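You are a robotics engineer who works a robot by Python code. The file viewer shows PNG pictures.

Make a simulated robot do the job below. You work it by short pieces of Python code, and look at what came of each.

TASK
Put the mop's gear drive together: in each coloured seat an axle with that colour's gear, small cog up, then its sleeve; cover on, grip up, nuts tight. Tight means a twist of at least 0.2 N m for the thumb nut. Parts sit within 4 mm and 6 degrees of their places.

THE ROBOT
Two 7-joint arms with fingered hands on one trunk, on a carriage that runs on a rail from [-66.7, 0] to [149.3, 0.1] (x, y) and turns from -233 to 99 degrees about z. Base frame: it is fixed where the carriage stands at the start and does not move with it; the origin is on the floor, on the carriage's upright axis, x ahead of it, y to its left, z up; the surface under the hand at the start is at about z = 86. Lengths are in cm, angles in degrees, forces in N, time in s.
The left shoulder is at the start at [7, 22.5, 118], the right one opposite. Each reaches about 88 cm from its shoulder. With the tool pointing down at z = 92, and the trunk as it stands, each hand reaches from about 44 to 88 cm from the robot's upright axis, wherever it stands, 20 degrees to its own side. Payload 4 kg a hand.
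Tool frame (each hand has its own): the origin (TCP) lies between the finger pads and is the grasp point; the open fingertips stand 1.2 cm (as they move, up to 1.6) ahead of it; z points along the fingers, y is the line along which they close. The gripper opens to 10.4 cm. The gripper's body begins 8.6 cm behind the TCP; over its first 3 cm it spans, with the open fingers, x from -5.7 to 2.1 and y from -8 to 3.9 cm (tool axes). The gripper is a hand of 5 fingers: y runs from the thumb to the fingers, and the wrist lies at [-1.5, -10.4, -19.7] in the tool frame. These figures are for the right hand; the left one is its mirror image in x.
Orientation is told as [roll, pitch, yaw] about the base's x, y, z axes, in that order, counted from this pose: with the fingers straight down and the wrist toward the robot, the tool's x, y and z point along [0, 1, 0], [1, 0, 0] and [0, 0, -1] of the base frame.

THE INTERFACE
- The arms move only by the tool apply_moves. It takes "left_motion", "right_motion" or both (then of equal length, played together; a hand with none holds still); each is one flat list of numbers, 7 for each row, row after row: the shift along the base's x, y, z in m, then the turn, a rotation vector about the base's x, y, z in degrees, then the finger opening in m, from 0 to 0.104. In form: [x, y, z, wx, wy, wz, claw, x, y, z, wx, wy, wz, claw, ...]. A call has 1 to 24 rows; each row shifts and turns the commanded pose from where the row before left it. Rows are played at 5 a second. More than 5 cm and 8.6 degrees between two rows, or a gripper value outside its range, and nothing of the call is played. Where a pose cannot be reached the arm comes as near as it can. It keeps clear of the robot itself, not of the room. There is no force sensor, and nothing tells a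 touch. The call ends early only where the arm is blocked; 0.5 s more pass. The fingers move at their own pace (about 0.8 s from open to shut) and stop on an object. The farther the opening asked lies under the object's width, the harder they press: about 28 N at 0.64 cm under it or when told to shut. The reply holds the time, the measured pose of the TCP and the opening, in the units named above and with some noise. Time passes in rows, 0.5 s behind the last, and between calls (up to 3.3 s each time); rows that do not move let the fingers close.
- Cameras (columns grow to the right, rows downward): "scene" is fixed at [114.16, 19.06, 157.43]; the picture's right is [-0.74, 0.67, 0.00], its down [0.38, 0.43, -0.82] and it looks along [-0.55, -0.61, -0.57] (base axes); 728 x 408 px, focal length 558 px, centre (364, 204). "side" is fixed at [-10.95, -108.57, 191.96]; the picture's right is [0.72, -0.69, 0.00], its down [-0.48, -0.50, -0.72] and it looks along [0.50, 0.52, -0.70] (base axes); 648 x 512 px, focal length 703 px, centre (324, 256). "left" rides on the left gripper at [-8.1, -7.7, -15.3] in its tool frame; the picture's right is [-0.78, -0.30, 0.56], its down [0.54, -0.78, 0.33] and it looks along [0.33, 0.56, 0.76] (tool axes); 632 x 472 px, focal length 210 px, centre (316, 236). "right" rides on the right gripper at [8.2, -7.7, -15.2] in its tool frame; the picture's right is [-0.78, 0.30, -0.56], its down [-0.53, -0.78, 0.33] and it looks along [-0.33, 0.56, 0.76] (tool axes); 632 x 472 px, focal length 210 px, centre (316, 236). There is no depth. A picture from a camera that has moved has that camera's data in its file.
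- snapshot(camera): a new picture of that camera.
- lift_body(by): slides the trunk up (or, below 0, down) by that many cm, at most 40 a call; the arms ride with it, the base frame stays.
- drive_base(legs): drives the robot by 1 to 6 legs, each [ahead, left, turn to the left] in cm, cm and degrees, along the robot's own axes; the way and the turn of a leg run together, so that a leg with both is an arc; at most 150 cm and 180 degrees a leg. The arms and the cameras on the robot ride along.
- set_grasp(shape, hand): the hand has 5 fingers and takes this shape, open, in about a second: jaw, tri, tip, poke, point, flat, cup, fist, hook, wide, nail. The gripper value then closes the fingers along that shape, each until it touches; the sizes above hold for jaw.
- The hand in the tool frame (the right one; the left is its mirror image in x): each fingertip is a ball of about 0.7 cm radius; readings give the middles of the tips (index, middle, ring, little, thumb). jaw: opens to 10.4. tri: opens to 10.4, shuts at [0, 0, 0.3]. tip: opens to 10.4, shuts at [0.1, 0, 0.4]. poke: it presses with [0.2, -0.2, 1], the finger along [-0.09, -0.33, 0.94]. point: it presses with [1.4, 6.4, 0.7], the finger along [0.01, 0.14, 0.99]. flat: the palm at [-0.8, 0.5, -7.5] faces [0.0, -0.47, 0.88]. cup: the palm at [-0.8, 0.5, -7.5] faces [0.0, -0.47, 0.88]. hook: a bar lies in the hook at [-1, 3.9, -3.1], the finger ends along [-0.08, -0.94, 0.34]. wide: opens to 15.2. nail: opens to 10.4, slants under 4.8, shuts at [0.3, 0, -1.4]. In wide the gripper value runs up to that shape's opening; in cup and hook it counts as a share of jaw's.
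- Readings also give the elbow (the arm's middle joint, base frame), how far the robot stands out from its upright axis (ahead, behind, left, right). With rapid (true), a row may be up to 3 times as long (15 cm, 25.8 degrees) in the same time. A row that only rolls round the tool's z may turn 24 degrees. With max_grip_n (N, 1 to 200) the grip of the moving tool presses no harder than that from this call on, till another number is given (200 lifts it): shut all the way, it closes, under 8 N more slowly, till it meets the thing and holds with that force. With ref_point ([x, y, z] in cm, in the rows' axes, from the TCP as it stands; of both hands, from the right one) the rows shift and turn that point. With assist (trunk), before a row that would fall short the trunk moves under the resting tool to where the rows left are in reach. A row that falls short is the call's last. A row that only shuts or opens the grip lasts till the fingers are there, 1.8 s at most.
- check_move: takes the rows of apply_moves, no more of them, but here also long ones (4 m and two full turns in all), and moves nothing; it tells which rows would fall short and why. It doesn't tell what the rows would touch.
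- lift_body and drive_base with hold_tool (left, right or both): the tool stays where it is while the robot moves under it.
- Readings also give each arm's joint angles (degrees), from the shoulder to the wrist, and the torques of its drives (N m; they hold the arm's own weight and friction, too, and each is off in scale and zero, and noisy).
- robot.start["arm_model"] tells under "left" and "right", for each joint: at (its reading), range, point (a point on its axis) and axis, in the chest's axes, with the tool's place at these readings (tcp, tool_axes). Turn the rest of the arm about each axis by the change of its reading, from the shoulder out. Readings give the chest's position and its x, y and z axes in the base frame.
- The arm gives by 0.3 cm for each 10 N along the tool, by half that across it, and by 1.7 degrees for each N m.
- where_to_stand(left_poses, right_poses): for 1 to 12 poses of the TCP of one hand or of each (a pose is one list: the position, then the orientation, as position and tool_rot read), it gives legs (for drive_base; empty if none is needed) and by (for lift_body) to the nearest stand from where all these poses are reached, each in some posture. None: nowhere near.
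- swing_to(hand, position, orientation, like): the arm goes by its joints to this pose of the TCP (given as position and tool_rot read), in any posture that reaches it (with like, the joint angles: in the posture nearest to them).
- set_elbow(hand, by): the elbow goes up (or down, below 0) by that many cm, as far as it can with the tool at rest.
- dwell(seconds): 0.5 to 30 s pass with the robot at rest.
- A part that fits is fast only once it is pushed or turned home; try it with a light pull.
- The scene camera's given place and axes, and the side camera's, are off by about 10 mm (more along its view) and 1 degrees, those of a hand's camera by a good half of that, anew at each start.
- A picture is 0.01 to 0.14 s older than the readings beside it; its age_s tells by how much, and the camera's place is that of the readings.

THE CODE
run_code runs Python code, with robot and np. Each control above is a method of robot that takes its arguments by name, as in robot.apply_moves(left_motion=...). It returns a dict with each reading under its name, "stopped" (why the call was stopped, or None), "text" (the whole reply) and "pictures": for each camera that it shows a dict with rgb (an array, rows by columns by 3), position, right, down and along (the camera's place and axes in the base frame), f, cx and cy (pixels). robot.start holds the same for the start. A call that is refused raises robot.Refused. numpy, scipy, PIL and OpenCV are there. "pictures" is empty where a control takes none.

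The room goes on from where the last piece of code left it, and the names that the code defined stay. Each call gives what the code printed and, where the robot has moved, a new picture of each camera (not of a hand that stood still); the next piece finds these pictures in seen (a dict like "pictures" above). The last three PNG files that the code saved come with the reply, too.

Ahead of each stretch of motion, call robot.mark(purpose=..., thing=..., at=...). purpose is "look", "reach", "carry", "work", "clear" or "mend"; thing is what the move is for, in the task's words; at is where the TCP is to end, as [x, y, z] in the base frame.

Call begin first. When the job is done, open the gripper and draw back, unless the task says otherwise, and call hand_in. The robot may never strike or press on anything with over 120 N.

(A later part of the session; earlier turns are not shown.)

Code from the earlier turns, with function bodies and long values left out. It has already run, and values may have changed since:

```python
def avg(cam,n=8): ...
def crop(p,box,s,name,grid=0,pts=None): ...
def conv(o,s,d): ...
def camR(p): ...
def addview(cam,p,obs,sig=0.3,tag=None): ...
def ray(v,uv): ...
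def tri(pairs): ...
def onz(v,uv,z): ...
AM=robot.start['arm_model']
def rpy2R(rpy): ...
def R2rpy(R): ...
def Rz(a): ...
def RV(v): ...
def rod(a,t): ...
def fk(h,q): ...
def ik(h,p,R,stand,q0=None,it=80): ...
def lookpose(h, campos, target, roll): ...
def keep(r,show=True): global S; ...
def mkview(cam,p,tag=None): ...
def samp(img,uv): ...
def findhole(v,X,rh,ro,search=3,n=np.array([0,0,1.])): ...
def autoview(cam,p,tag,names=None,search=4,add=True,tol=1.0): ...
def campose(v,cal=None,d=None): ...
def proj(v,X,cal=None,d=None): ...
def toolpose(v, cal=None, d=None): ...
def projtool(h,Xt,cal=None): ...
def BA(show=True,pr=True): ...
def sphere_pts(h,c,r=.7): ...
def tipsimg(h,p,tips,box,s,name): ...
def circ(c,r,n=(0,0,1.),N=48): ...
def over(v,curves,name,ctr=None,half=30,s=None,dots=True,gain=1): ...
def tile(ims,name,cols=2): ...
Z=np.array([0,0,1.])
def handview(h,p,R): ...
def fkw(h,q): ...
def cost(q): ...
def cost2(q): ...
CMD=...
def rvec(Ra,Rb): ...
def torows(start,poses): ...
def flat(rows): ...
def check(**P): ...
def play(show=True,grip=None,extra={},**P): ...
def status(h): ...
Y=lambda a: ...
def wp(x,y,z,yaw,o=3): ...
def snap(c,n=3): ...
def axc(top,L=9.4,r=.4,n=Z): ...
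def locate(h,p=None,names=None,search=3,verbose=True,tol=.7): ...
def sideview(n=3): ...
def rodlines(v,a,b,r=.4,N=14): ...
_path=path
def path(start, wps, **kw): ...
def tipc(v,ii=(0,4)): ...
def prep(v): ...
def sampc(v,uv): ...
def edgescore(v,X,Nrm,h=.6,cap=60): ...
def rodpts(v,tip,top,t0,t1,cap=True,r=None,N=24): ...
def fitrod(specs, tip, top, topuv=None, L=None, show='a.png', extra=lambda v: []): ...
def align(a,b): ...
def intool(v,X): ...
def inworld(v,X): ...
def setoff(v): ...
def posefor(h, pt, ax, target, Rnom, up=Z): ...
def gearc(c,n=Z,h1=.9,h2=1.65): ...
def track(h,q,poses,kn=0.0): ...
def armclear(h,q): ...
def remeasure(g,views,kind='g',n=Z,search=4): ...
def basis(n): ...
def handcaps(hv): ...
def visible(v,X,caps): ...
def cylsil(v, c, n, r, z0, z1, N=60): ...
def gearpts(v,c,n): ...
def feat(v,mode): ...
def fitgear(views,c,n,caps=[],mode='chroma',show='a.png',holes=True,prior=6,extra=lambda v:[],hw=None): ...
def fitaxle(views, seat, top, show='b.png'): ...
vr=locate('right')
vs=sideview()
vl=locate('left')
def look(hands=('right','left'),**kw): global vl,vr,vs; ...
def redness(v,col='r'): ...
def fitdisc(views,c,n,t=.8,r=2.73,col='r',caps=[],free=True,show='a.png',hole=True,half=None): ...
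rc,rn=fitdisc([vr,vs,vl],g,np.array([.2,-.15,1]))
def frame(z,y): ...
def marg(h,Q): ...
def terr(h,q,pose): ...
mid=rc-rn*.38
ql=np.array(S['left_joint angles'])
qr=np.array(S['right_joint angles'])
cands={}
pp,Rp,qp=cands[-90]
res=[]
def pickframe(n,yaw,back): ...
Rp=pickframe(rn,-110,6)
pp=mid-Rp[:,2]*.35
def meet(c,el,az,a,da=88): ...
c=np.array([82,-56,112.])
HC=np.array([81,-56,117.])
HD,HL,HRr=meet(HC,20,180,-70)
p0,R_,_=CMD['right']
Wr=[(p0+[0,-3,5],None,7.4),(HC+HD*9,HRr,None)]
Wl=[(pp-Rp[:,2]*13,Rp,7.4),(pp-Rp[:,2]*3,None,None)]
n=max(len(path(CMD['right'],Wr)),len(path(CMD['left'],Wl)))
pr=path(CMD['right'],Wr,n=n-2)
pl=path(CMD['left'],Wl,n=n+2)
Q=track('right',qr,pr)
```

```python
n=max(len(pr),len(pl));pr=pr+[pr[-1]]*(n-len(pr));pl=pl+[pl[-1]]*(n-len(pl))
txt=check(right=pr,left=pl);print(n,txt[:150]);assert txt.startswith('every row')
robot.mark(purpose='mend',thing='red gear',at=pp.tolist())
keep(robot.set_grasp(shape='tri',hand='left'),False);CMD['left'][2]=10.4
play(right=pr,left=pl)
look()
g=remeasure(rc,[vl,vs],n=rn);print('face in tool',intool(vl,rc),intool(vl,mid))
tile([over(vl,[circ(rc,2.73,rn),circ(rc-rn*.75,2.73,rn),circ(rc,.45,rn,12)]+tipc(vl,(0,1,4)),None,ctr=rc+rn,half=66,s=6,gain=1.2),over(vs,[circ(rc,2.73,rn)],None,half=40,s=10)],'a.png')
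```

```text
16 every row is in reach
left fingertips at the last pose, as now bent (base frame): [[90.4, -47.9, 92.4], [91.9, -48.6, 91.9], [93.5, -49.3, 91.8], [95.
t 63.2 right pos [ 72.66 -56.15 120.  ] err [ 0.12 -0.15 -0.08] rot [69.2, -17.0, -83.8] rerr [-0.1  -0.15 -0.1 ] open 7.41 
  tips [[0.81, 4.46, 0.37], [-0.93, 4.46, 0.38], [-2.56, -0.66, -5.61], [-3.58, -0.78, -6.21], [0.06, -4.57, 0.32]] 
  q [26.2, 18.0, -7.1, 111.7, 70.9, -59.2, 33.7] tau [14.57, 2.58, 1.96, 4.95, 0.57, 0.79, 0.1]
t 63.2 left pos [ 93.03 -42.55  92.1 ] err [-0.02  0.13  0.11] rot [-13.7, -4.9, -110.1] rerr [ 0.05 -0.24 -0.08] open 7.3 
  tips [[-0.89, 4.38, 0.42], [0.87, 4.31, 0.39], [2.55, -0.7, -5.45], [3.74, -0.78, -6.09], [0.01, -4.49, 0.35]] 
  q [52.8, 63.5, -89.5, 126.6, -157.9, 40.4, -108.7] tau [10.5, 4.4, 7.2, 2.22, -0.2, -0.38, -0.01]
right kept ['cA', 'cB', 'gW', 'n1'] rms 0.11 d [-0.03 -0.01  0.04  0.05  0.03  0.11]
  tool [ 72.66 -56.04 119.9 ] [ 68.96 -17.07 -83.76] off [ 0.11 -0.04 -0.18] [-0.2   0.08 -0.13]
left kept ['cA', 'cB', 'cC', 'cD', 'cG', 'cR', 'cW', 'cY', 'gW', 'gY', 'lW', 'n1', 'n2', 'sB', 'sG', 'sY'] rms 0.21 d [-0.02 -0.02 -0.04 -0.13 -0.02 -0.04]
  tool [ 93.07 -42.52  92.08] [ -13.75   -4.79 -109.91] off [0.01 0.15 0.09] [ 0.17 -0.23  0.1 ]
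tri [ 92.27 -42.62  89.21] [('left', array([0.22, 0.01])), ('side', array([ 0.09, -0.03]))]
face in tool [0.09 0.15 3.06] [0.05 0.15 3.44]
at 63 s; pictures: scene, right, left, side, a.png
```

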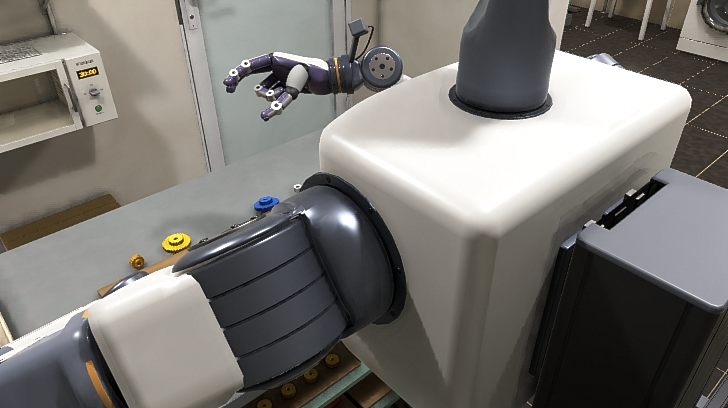

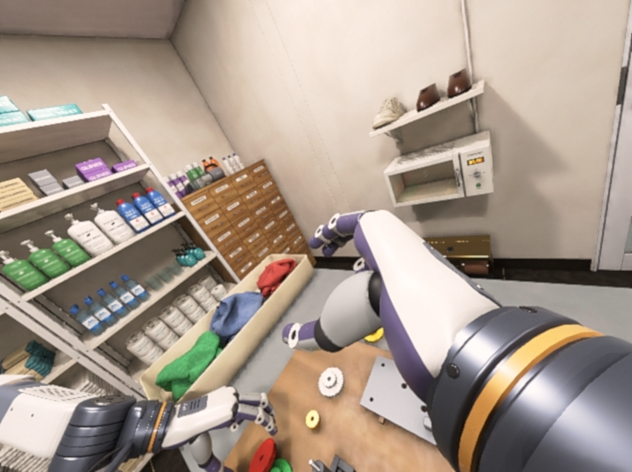

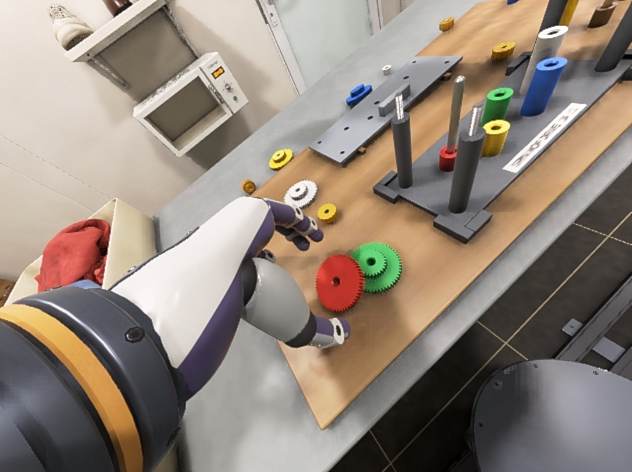

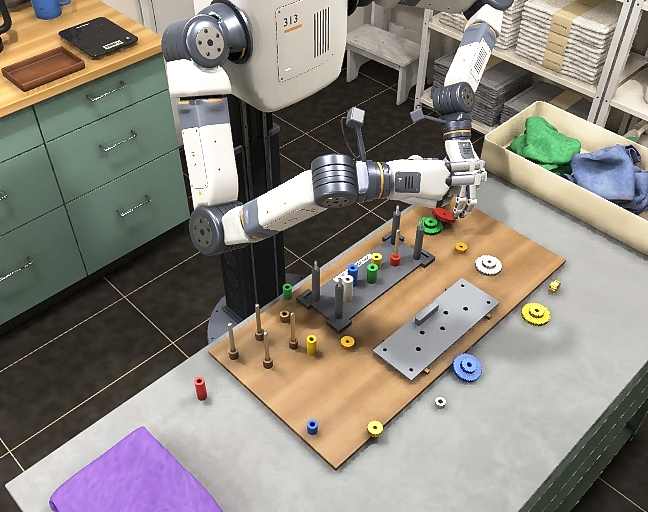

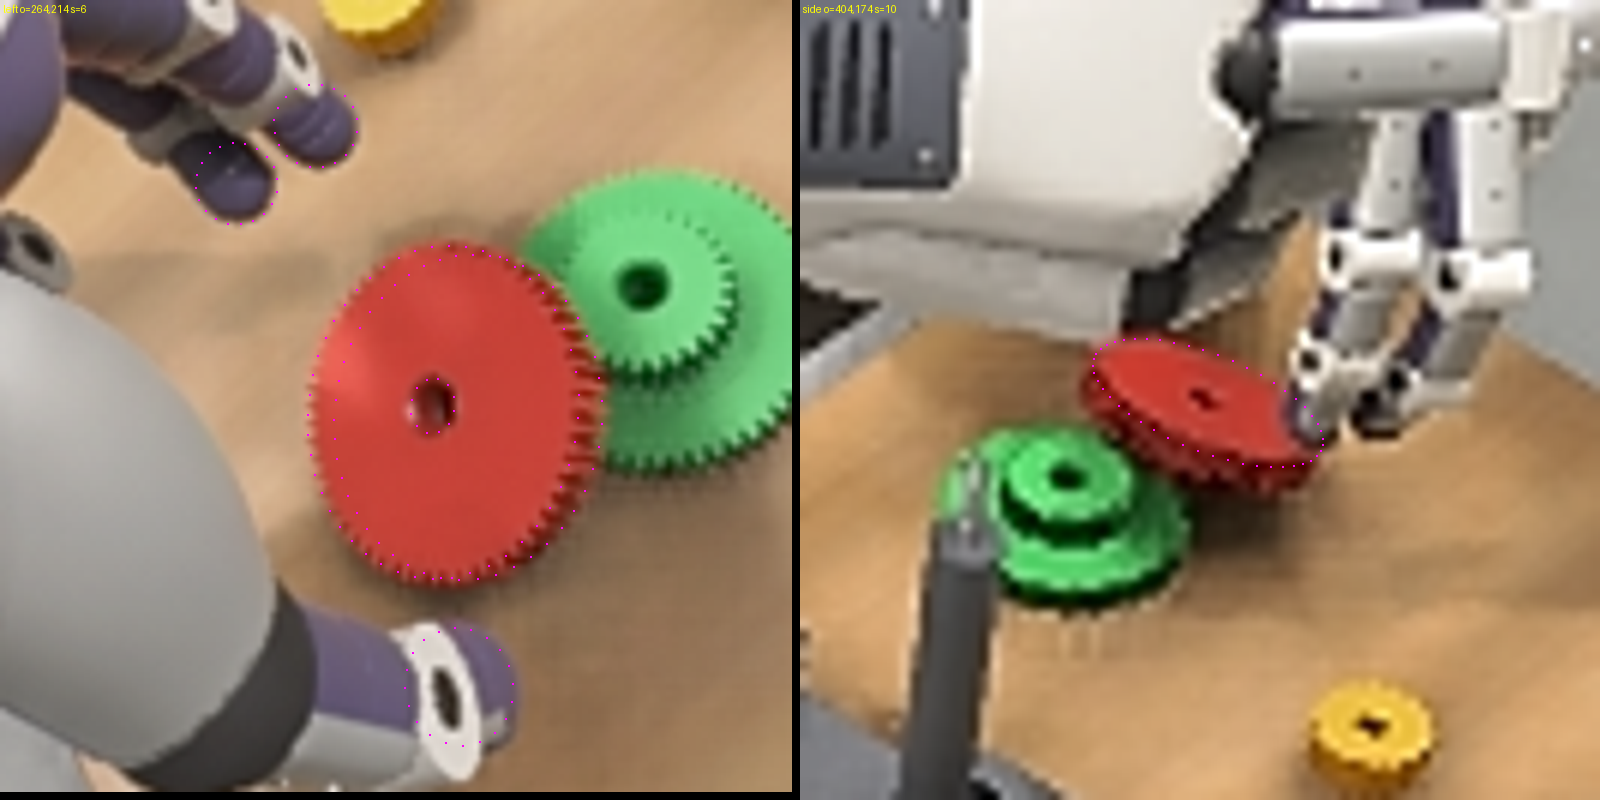

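```python
crop(snap('scene'),(205,30,365,135),10,'b.png')
p,R,o=CMD['left']
tg=p+R@np.array([.05,.15,3.17])
play(left=path(CMD['left'],[(tg,None,6.6)],vmax=1.2,acc=.7),show=False)
play(left=[(tg,R,0)],grip=7)
play(left=path(CMD['left'],[(tg-R[:,2]*2.5,None,0)],vmax=1.0,acc=.6))
look(('left',))
g=inworld(vl,np.array([0,0,-.1]));caps=handcaps(vl)
rc2,rn2=fitdisc([vl,vs],g,rn,t=.75,caps=caps,free=False)
print('in tool',intool(vl,rc2),np.degrees((vl['tR'].T@rn2)[:2]))
```

```text
t 65.9 left pos [ 92.26 -42.71  88.93] err [0.02 0.12 0.  ] rot [-13.7, -4.9, -110.1] rerr [ 0.05 -0.24 -0.08] open 4.57 
  tips [[-0.91, 2.99, 0.36], [0.96, 2.99, 0.4], [2.46, -0.7, -6.1], [3.55, -0.78, -6.51], [0.0, -3.21, 0.22]] 
  q [48.6, 60.3, -89.3, 122.7, -163.1, 39.2, -106.6] tau [10.29, 4.19, 6.88, 2.29, -0.4, -0.24, 0.01]
t 67.1 left pos [ 92.84 -42.69  91.35] err [-0.03  0.14  0.  ] rot [-13.7, -4.9, -110.1] rerr [ 0.05 -0.24 -0.08] open 4.53 
  tips [[-0.91, 2.99, 0.36], [0.96, 2.99, 0.4], [2.48, -0.48, -6.47], [3.69, -0.62, -7.03], [0.0, -3.21, 0.22]] 
  q [51.6, 62.7, -89.0, 125.6, -158.7, 40.2, -108.6] tau [10.71, 3.9, 7.31, 2.55, -0.24, -0.33, 0.01]
left kept ['cA', 'cB', 'cC', 'cD', 'cG', 'cR', 'cW', 'cY', 'gW', 'gY', 'lW', 'n1', 'n2', 'sB', 'sG'] rms 0.16 d [ 0.01 -0.   -0.07 -0.13 -0.06 -0.07]
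  tool [ 92.88 -42.65  91.43] [ -13.75   -4.79 -109.9 ] off [0.   0.19 0.08] [ 0.18 -0.23  0.12]
disc [ 92.95 -42.52  91.82] n [ 0.4  -0.05  0.92] tilt 23.7 t 0.75 r 2.73 [('left', array([0.03, 0.12])), ('side', array([1.37, 0.45]))] score -33.3
in tool [-0.06 -0.11 -0.39] [ 9.24 -0.87]
at 67 s; pictures: scene, left, side, b.png, a.png
```

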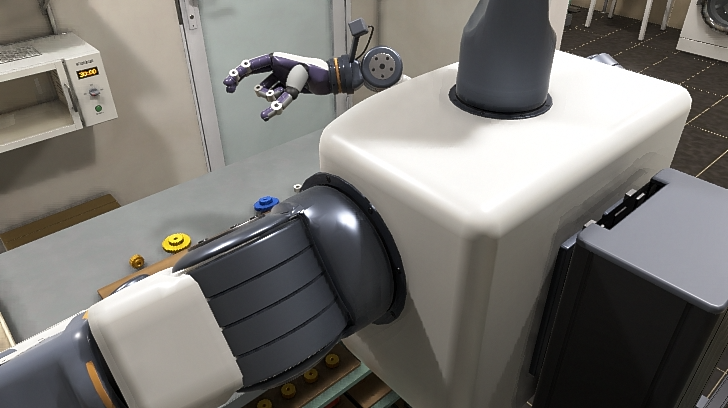

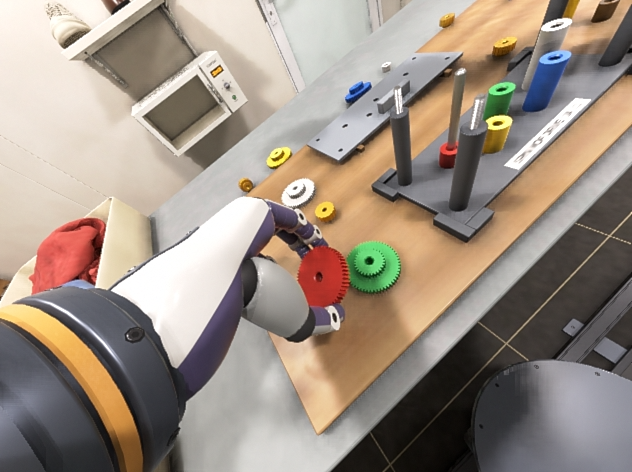

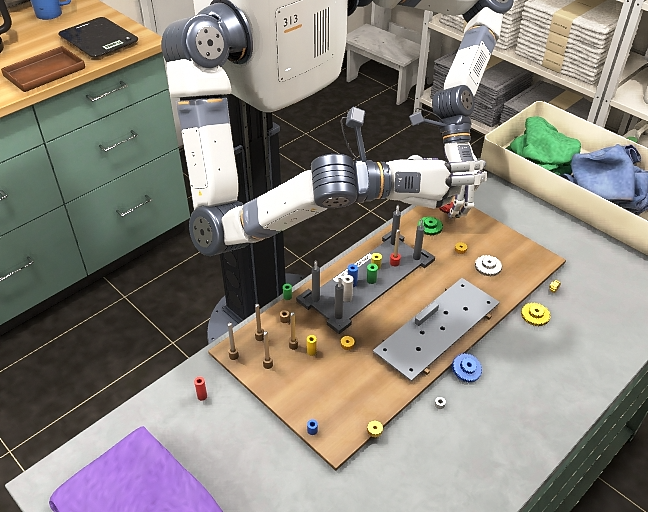

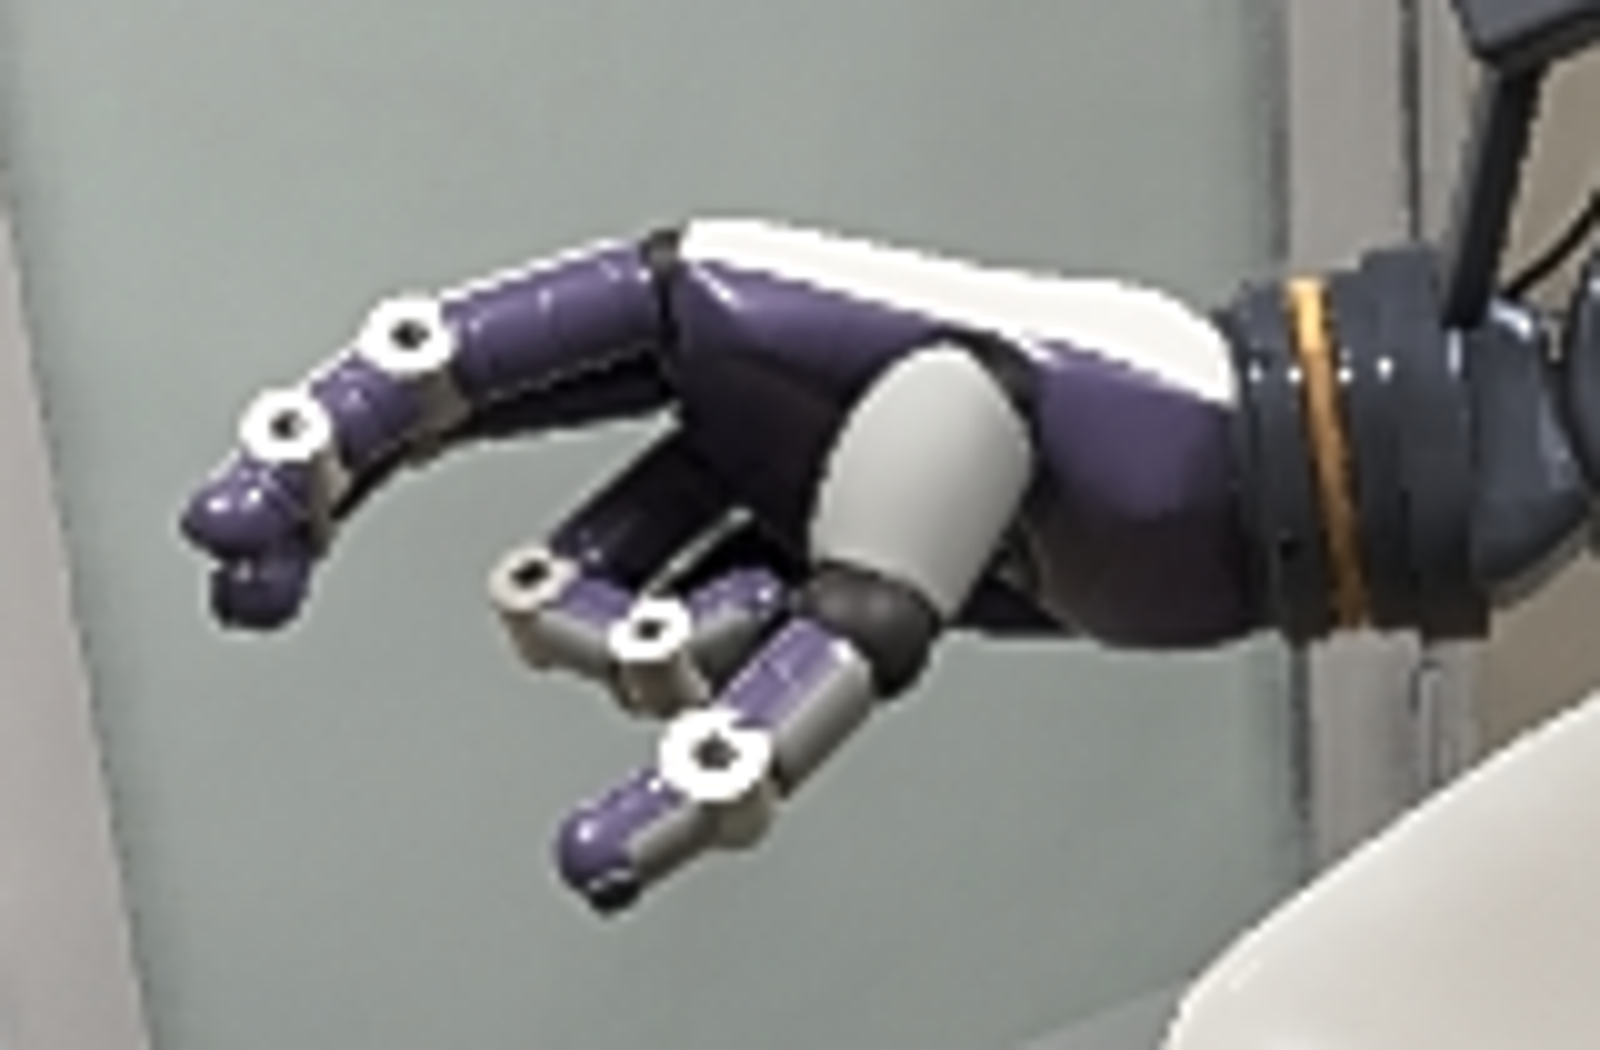

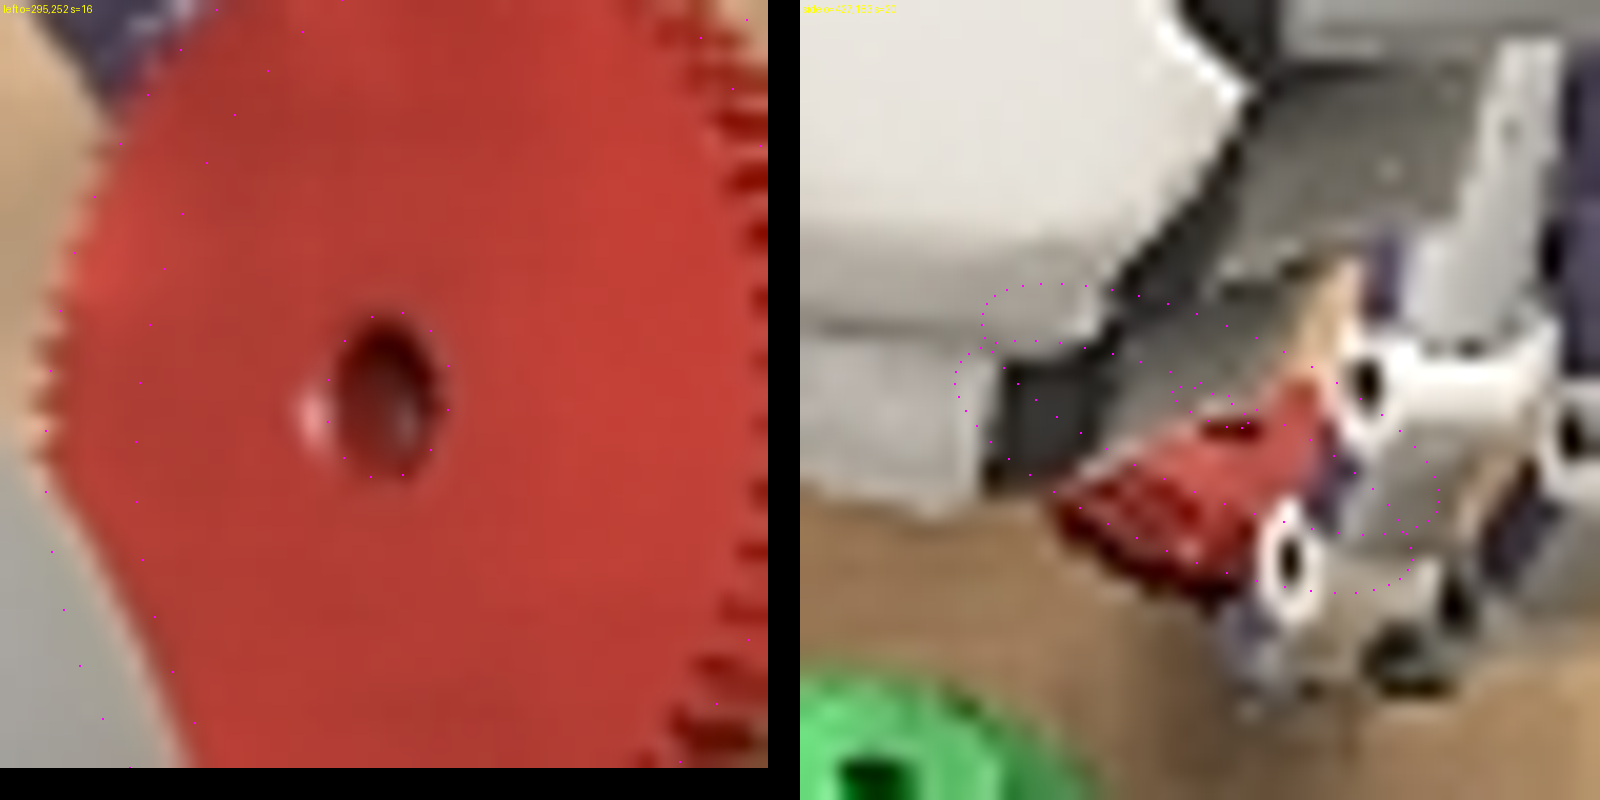

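```python
rc2,rn2=fitdisc([vl],g,rn,t=.75,caps=caps,free=False,show=None)
FCt,FNt=intool(vl,rc2),vl['tR'].T@rn2;print(FCt,np.degrees(FNt[:2]))
p,R,o=CMD['left']
pl=path(CMD['left'],[(p+[0,-1,11],None,None),(HC,HL,None)],vmax=3.5,wmax=7.5,acc=1.2,rnd=5)
txt=check(left=pl);print(len(pl),txt[:150]);assert txt.startswith('every row')
robot.mark(purpose='mend',thing='red gear',at=HC.tolist())
play(left=pl)
look();vc=mkview('scene',snap('scene'))
caps=handcaps(vl)+handcaps(vr)
g=inworld(vl,FCt);n=vl['tR']@FNt
tile([over(v,[circ(g,2.73,n),circ(g-n*.75,2.73,n),circ(g-n*1.6,1.45,n,24)],None,ctr=g,half=hh,gain=1.2) for v,hh in((vl,50),(vr,44),(vs,33),(vc,33))],'a.png')
```

```text
disc [ 92.98 -42.84  91.31] n [ 0.39 -0.04  0.92] tilt 23.3 t 0.75 r 2.73 [('left', array([-0.07,  0.  ]))] score -33.5
[0.19 0.14 0.09] [ 8.73 -1.31]
23 every row is in reach
left fingertips at the last pose, as now bent (base frame): [[79.8, -57.8, 114.8], [79.6, -56.1, 114.2], [87.0, -53.5, 114.4], [
t 72.1 left pos [ 80.87 -55.87 117.13] err [-0.13  0.13  0.13] rot [-136.8, 61.8, -133.4] rerr [-0.15  0.15 -0.16] open 4.52 
  tips [[-0.91, 2.99, 0.36], [0.96, 2.99, 0.4], [2.48, -0.48, -6.47], [3.69, -0.62, -7.03], [0.0, -3.21, 0.22]] 
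  q [61.8, 48.5, -70.9, 100.0, -47.2, 33.1, -84.6] tau [15.49, 1.65, 9.81, 0.22, 0.75, -0.49, 0.02]
right kept ['cA', 'cB', 'gW', 'n1'] rms 0.10 d [-0.03 -0.    0.06  0.06  0.04  0.11]
  tool [ 72.67 -56.03 119.9 ] [ 68.95 -17.07 -83.76] off [ 0.12 -0.03 -0.18] [-0.2   0.08 -0.13]
left kept ['cA', 'cB', 'cBl', 'cC', 'cD', 'cG', 'cR', 'cW', 'cY', 'gW', 'lW', 'n1', 'n3'] rms 0.14 d [-0.14 -0.13 -0.09 -0.   -0.08  0.01]
  tool [ 81.12 -55.89 116.96] [-137.11   61.79 -133.73] off [ 0.12  0.11 -0.04] [-0.05  0.26 -0.22]
at 72 s; pictures: scene, left, side, a.png
```

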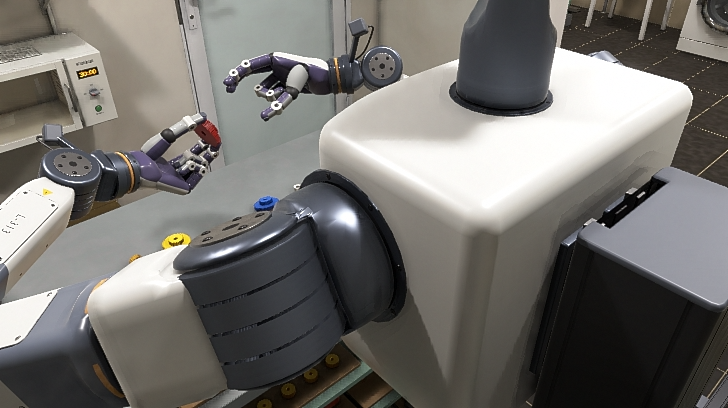

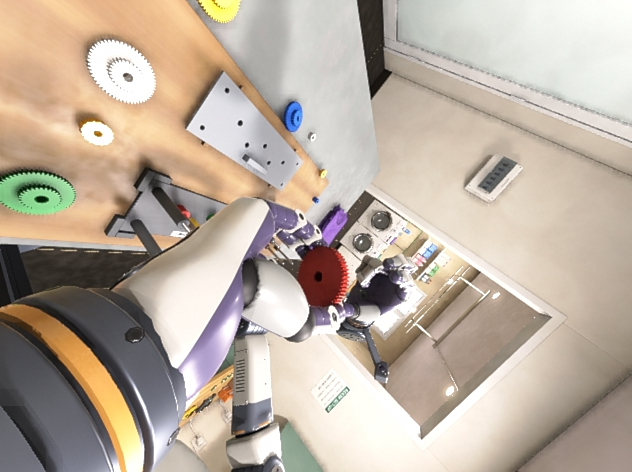

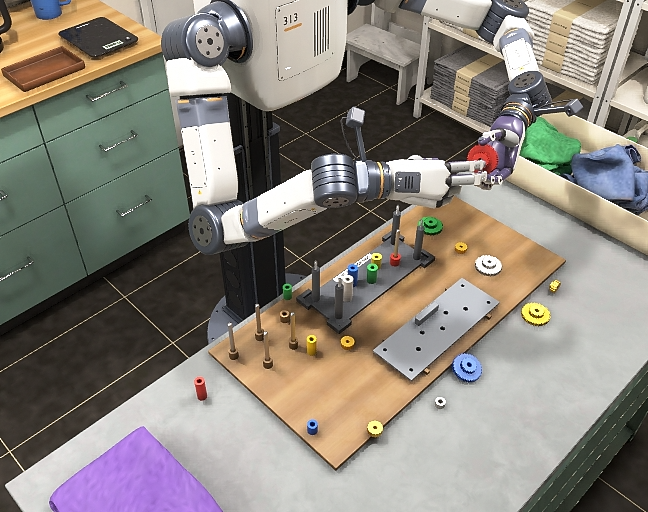

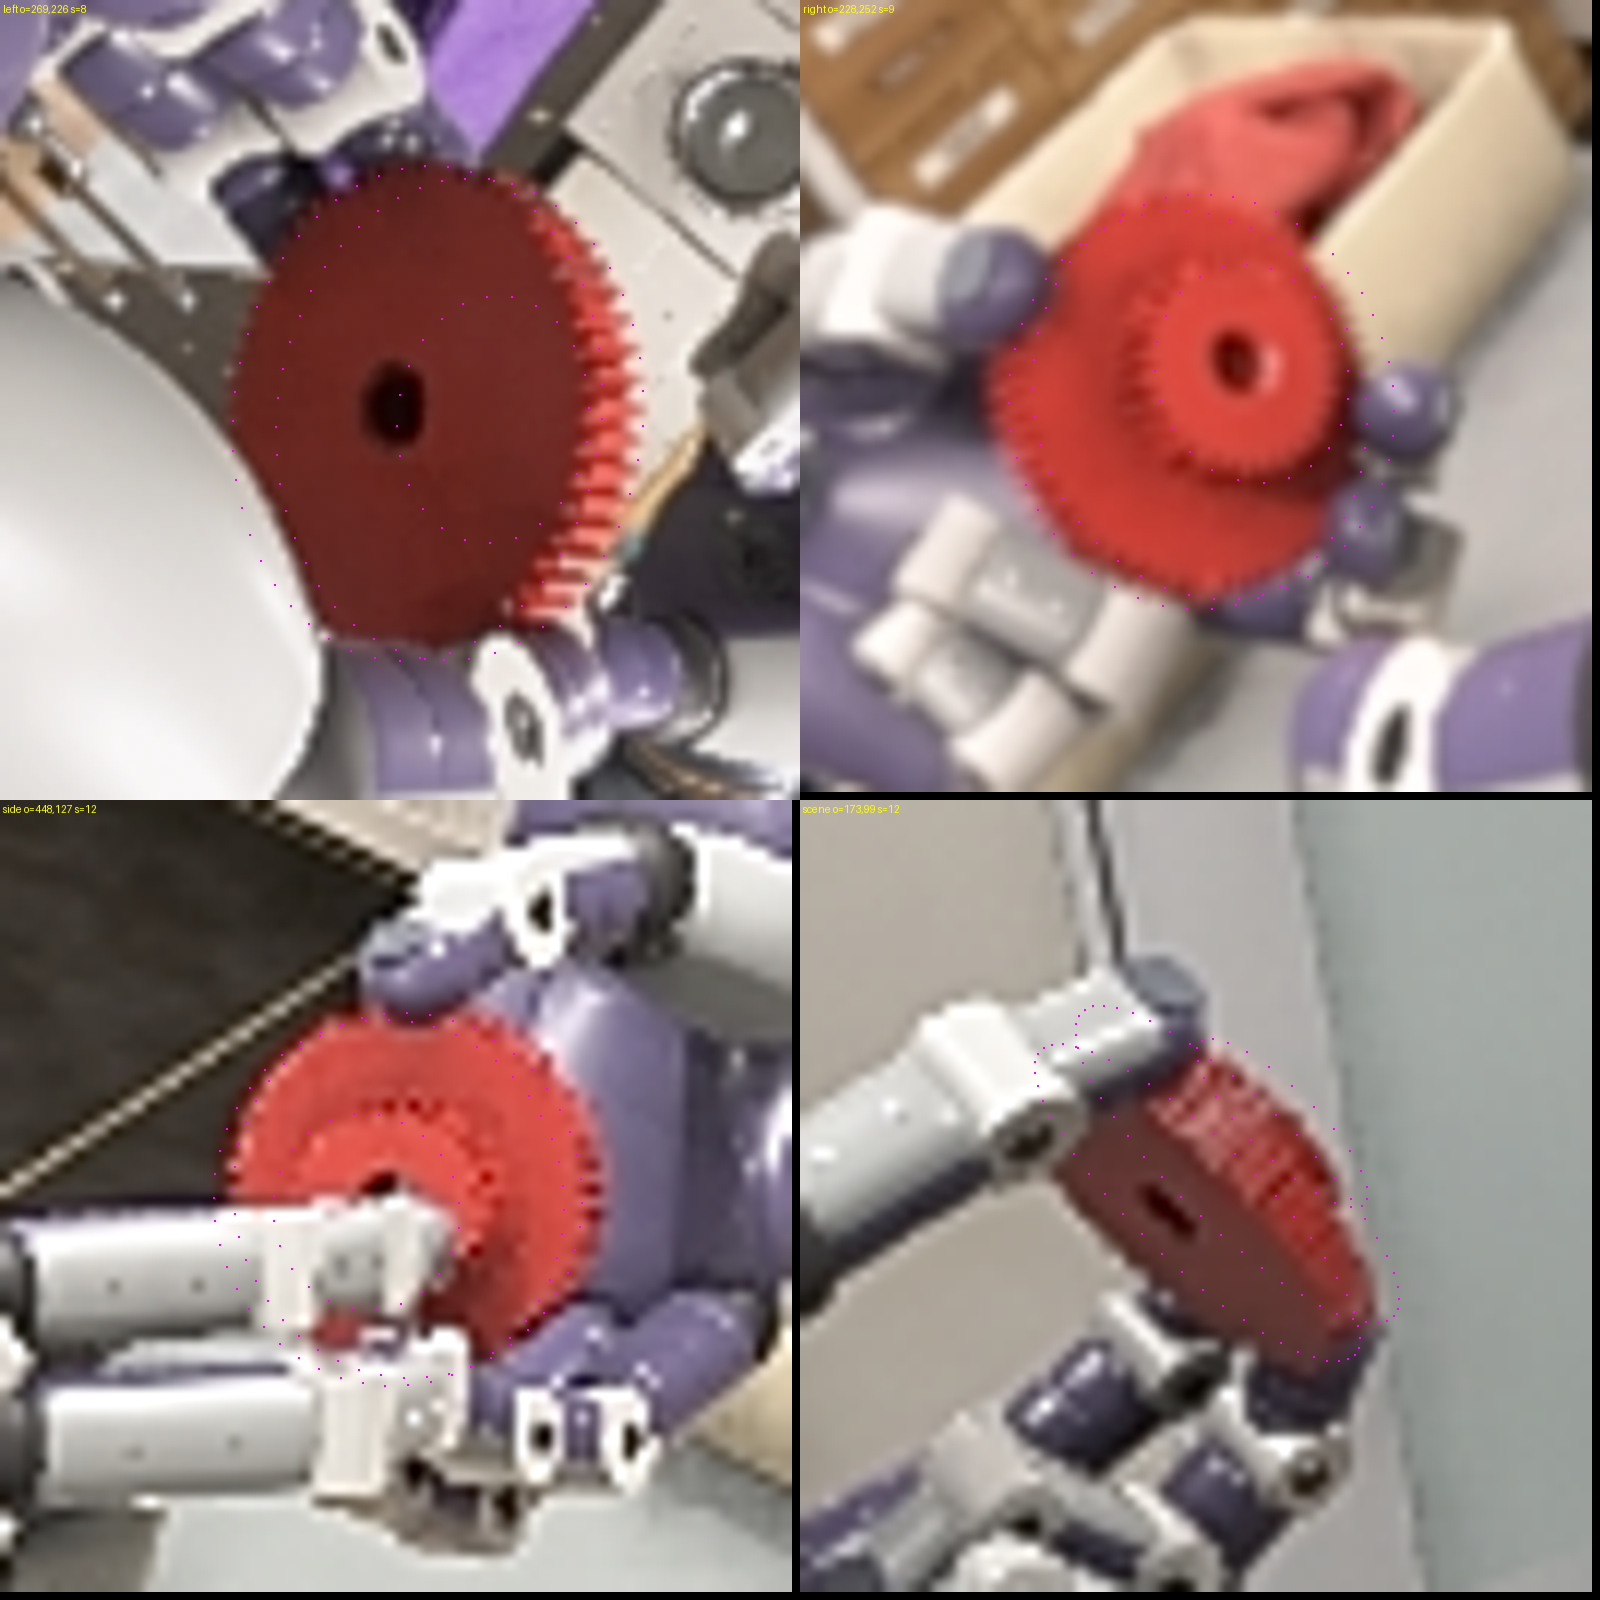

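```python
uL=np.array([269+395/8,226+404/8]);uC=np.array([173+(1168-800)/12,99+(1210-800)/12]);uR=np.array([228+(1236-800)/9,252+362/9]);uS=np.array([448+385/12,127+(1192-800)/12])
F=tri([(vl,uL),(vc,uC)]);C=tri([(vr,uR),(vs,uS)]);print(F,C,np.linalg.norm(F-C),(F-C)/np.linalg.norm(F-C),n,[proj(v,X)-u for v,X,u in((vl,F,uL),(vc,F,uC),(vr,C,uR),(vs,C,uS))])
hc,hn=fitdisc([vl,vr,vs,vc],F,n,t=.78,caps=caps,free=False,hole=False,half=40)
print('in left tool',intool(vl,hc),np.degrees((vl['tR'].T@hn)[:2]),'in right tool',intool(vr,hc),vr['tR'].T@hn)
```

```text
[ 81.36 -55.83 116.84] [ 79.89 -56.01 117.53] 1.6337492750369054 [ 0.9   0.11 -0.42] [ 0.92  0.15 -0.37] [array([0.1 , 0.03]), array([0.  , 0.06]), array([-0.3, -0.2]), array([-0.09,  0.23])]
disc [ 81.44 -55.8  116.67] n [ 0.86  0.14 -0.49] tilt 60.6 t 0.78 r 2.73 [] score -99.9
in left tool [ 0.15  0.12 -0.4 ] [11.03  5.91] in right tool [ 0.06 -0.26  9.35] [-0.11 -0.19  0.98]
at 72 s; pictures: a.png
```

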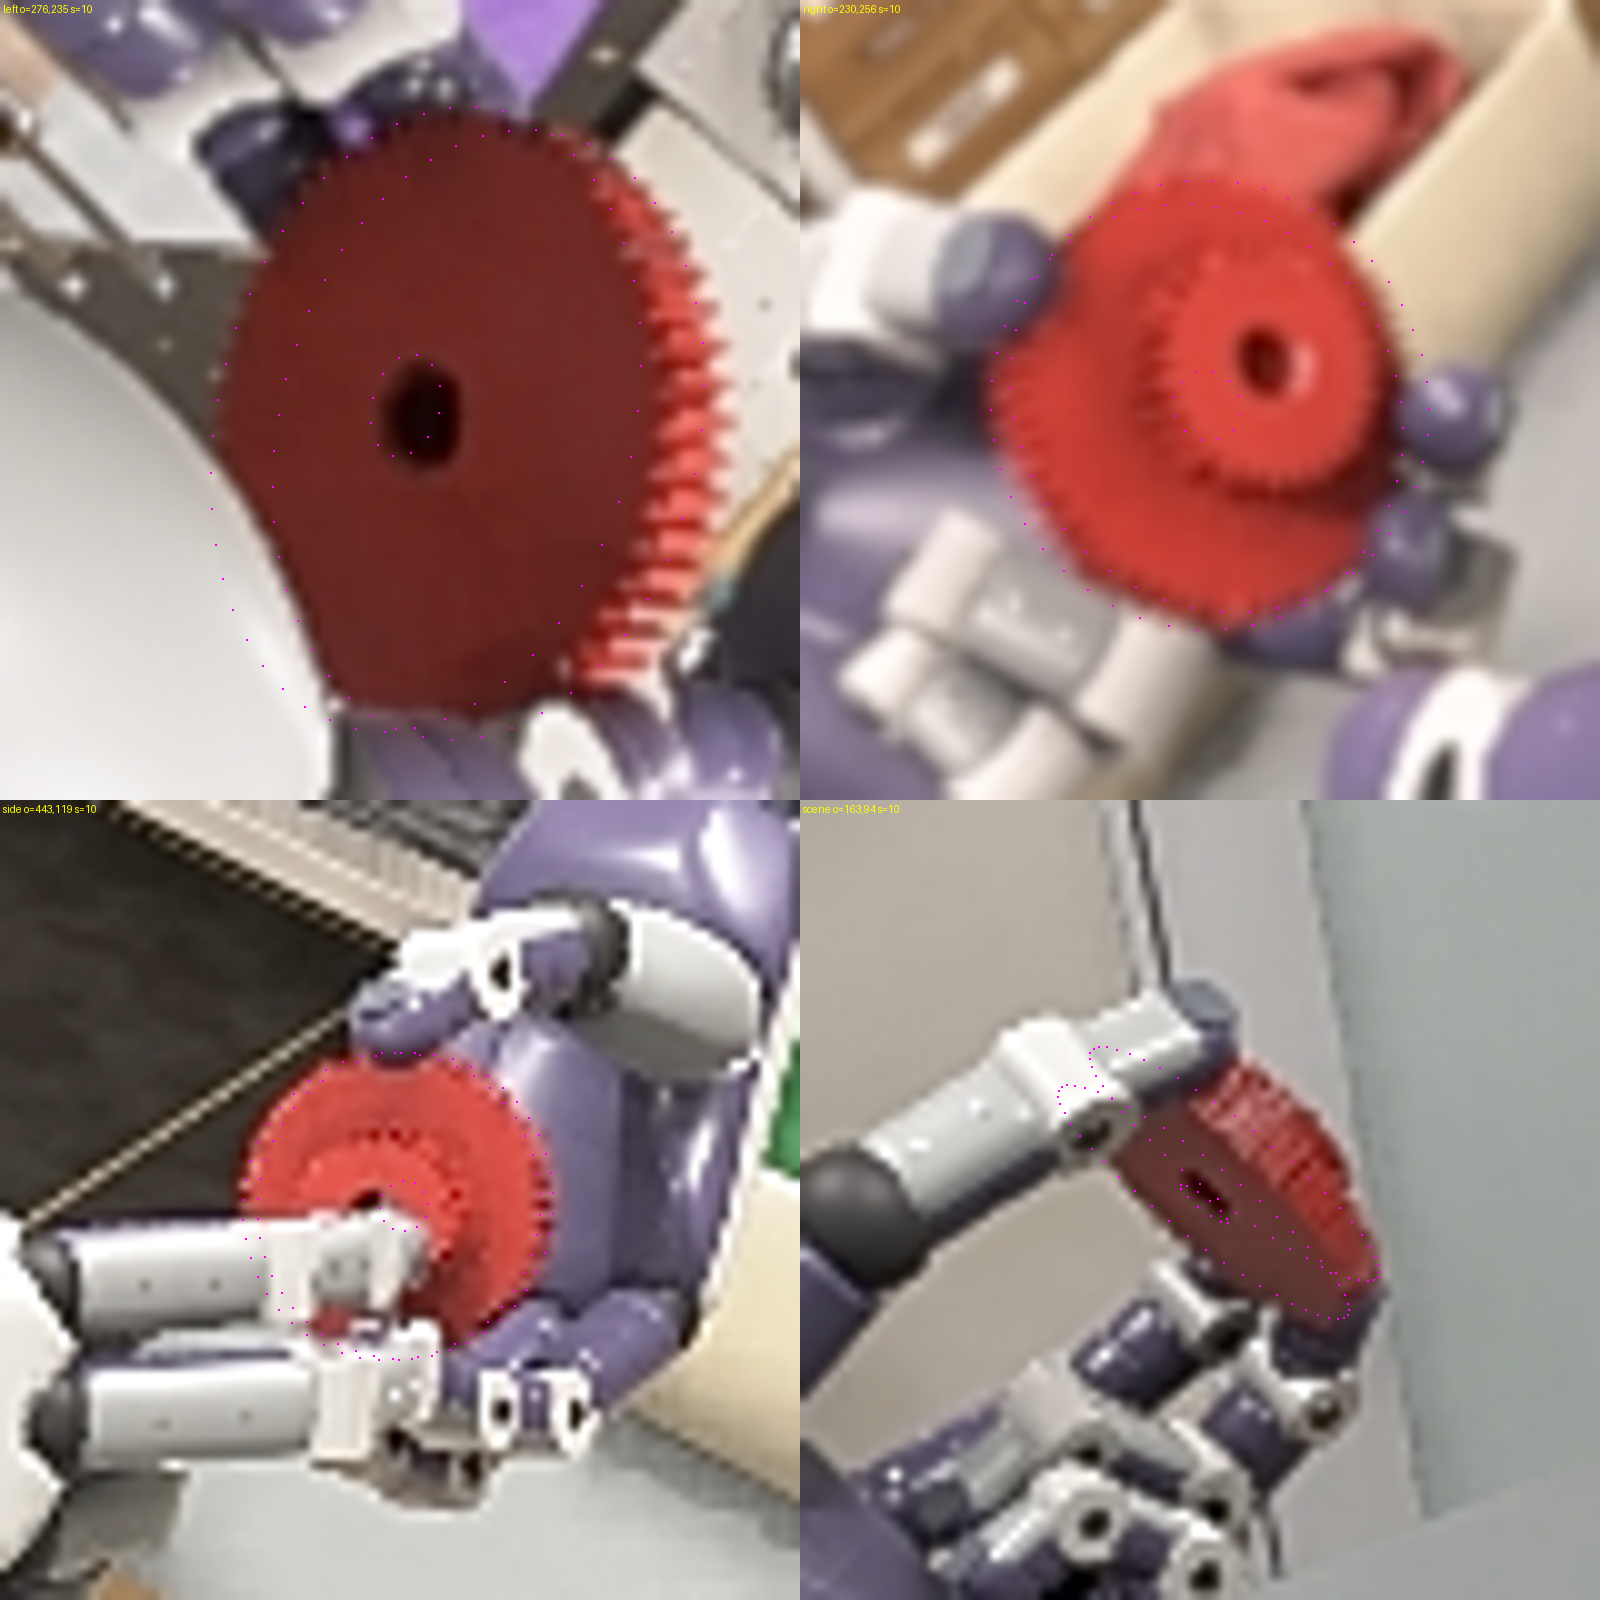

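```python
hn=np.array([.89,.125,-.435]);hn/=np.linalg.norm(hn);M=F-hn*.38
setoff(vr)
Rg=frame(hn,np.cross(vl['tR'][:,1],hn)*np.sign(np.cross(vl['tR'][:,1],hn)@HRr[:,1]))
pg,Rg=posefor('right',np.array([0,0,.25]),None,M,Rg)
pr=path(CMD['right'],[(pg-hn*4,Rg,7.0),(pg,None,None)],vmax=1.6,acc=.6,rnd=1.5)
txt=check(right=pr);print(len(pr),txt[:250]);assert txt.startswith('every row')
robot.mark(purpose='mend',thing='red gear',at=pg.tolist())
play(right=pr)
look();vc=mkview('scene',snap('scene'))
print('mid in right tool',intool(vr,M),vr['tR'].T@hn)
tile([over(v,[circ(F,2.73,hn),circ(F-hn*.75,2.73,hn),circ(F-hn*1.6,1.45,hn,24)]+tipc(vr,(0,1,4))*(v is vr),None,ctr=M,half=hh,gain=1.2) for v,hh in((vl,66),(vr,66),(vs,40),(vc,40))],'a.png')
```

```text
8 every row is in reach
right fingertips at the last pose, as now bent (base frame): [[82.5, -59.7, 118.9], [81.9, -60.4, 117.5], [74.6, -56.9, 117.3], [73.7, -57.2, 116.6], [79.8, -51.7, 115.9]]
t 74.2 right pos [ 80.81 -55.95 117.29] err [ 0.14 -0.07  0.  ] rot [63.3, -15.4, -74.5] rerr [-0.28 -0.11 -0.17] open 6.96 
  tips [[0.76, 4.07, 0.42], [-0.89, 4.26, 0.39], [-2.48, -0.68, -5.52], [-3.58, -0.78, -6.21], [-0.02, -4.29, 0.3]] 
  q [31.4, 13.0, -17.8, 105.4, 67.0, -60.1, 30.9] tau [15.62, -0.28, 1.69, 4.79, 0.63, 0.85, 0.03]
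right kept ['cB', 'gW', 'n1'] rms 0.07 d [-0.05 -0.07  0.04  0.06 -0.05  0.01]
  tool [ 80.74 -55.99 117.16] [ 63.29 -15.3  -74.54] off [ 0.07 -0.11 -0.13] [-0.18 -0.07 -0.21]
left kept ['cA', 'cB', 'cBl', 'cC', 'cD', 'cG', 'cR', 'cW', 'cY', 'gW', 'lW', 'n1', 'n3'] rms 0.14 d [-0.1  -0.14 -0.1  -0.02 -0.1   0.02]
  tool [ 81.12 -55.93 116.97] [-137.01   61.76 -133.67] off [ 0.12  0.07 -0.03] [-0.11  0.25 -0.25]
mid in right tool [ 0.01 -0.08  0.33] [-0. -0.  1.]
at 74 s; pictures: scene, right, side, a.png
```

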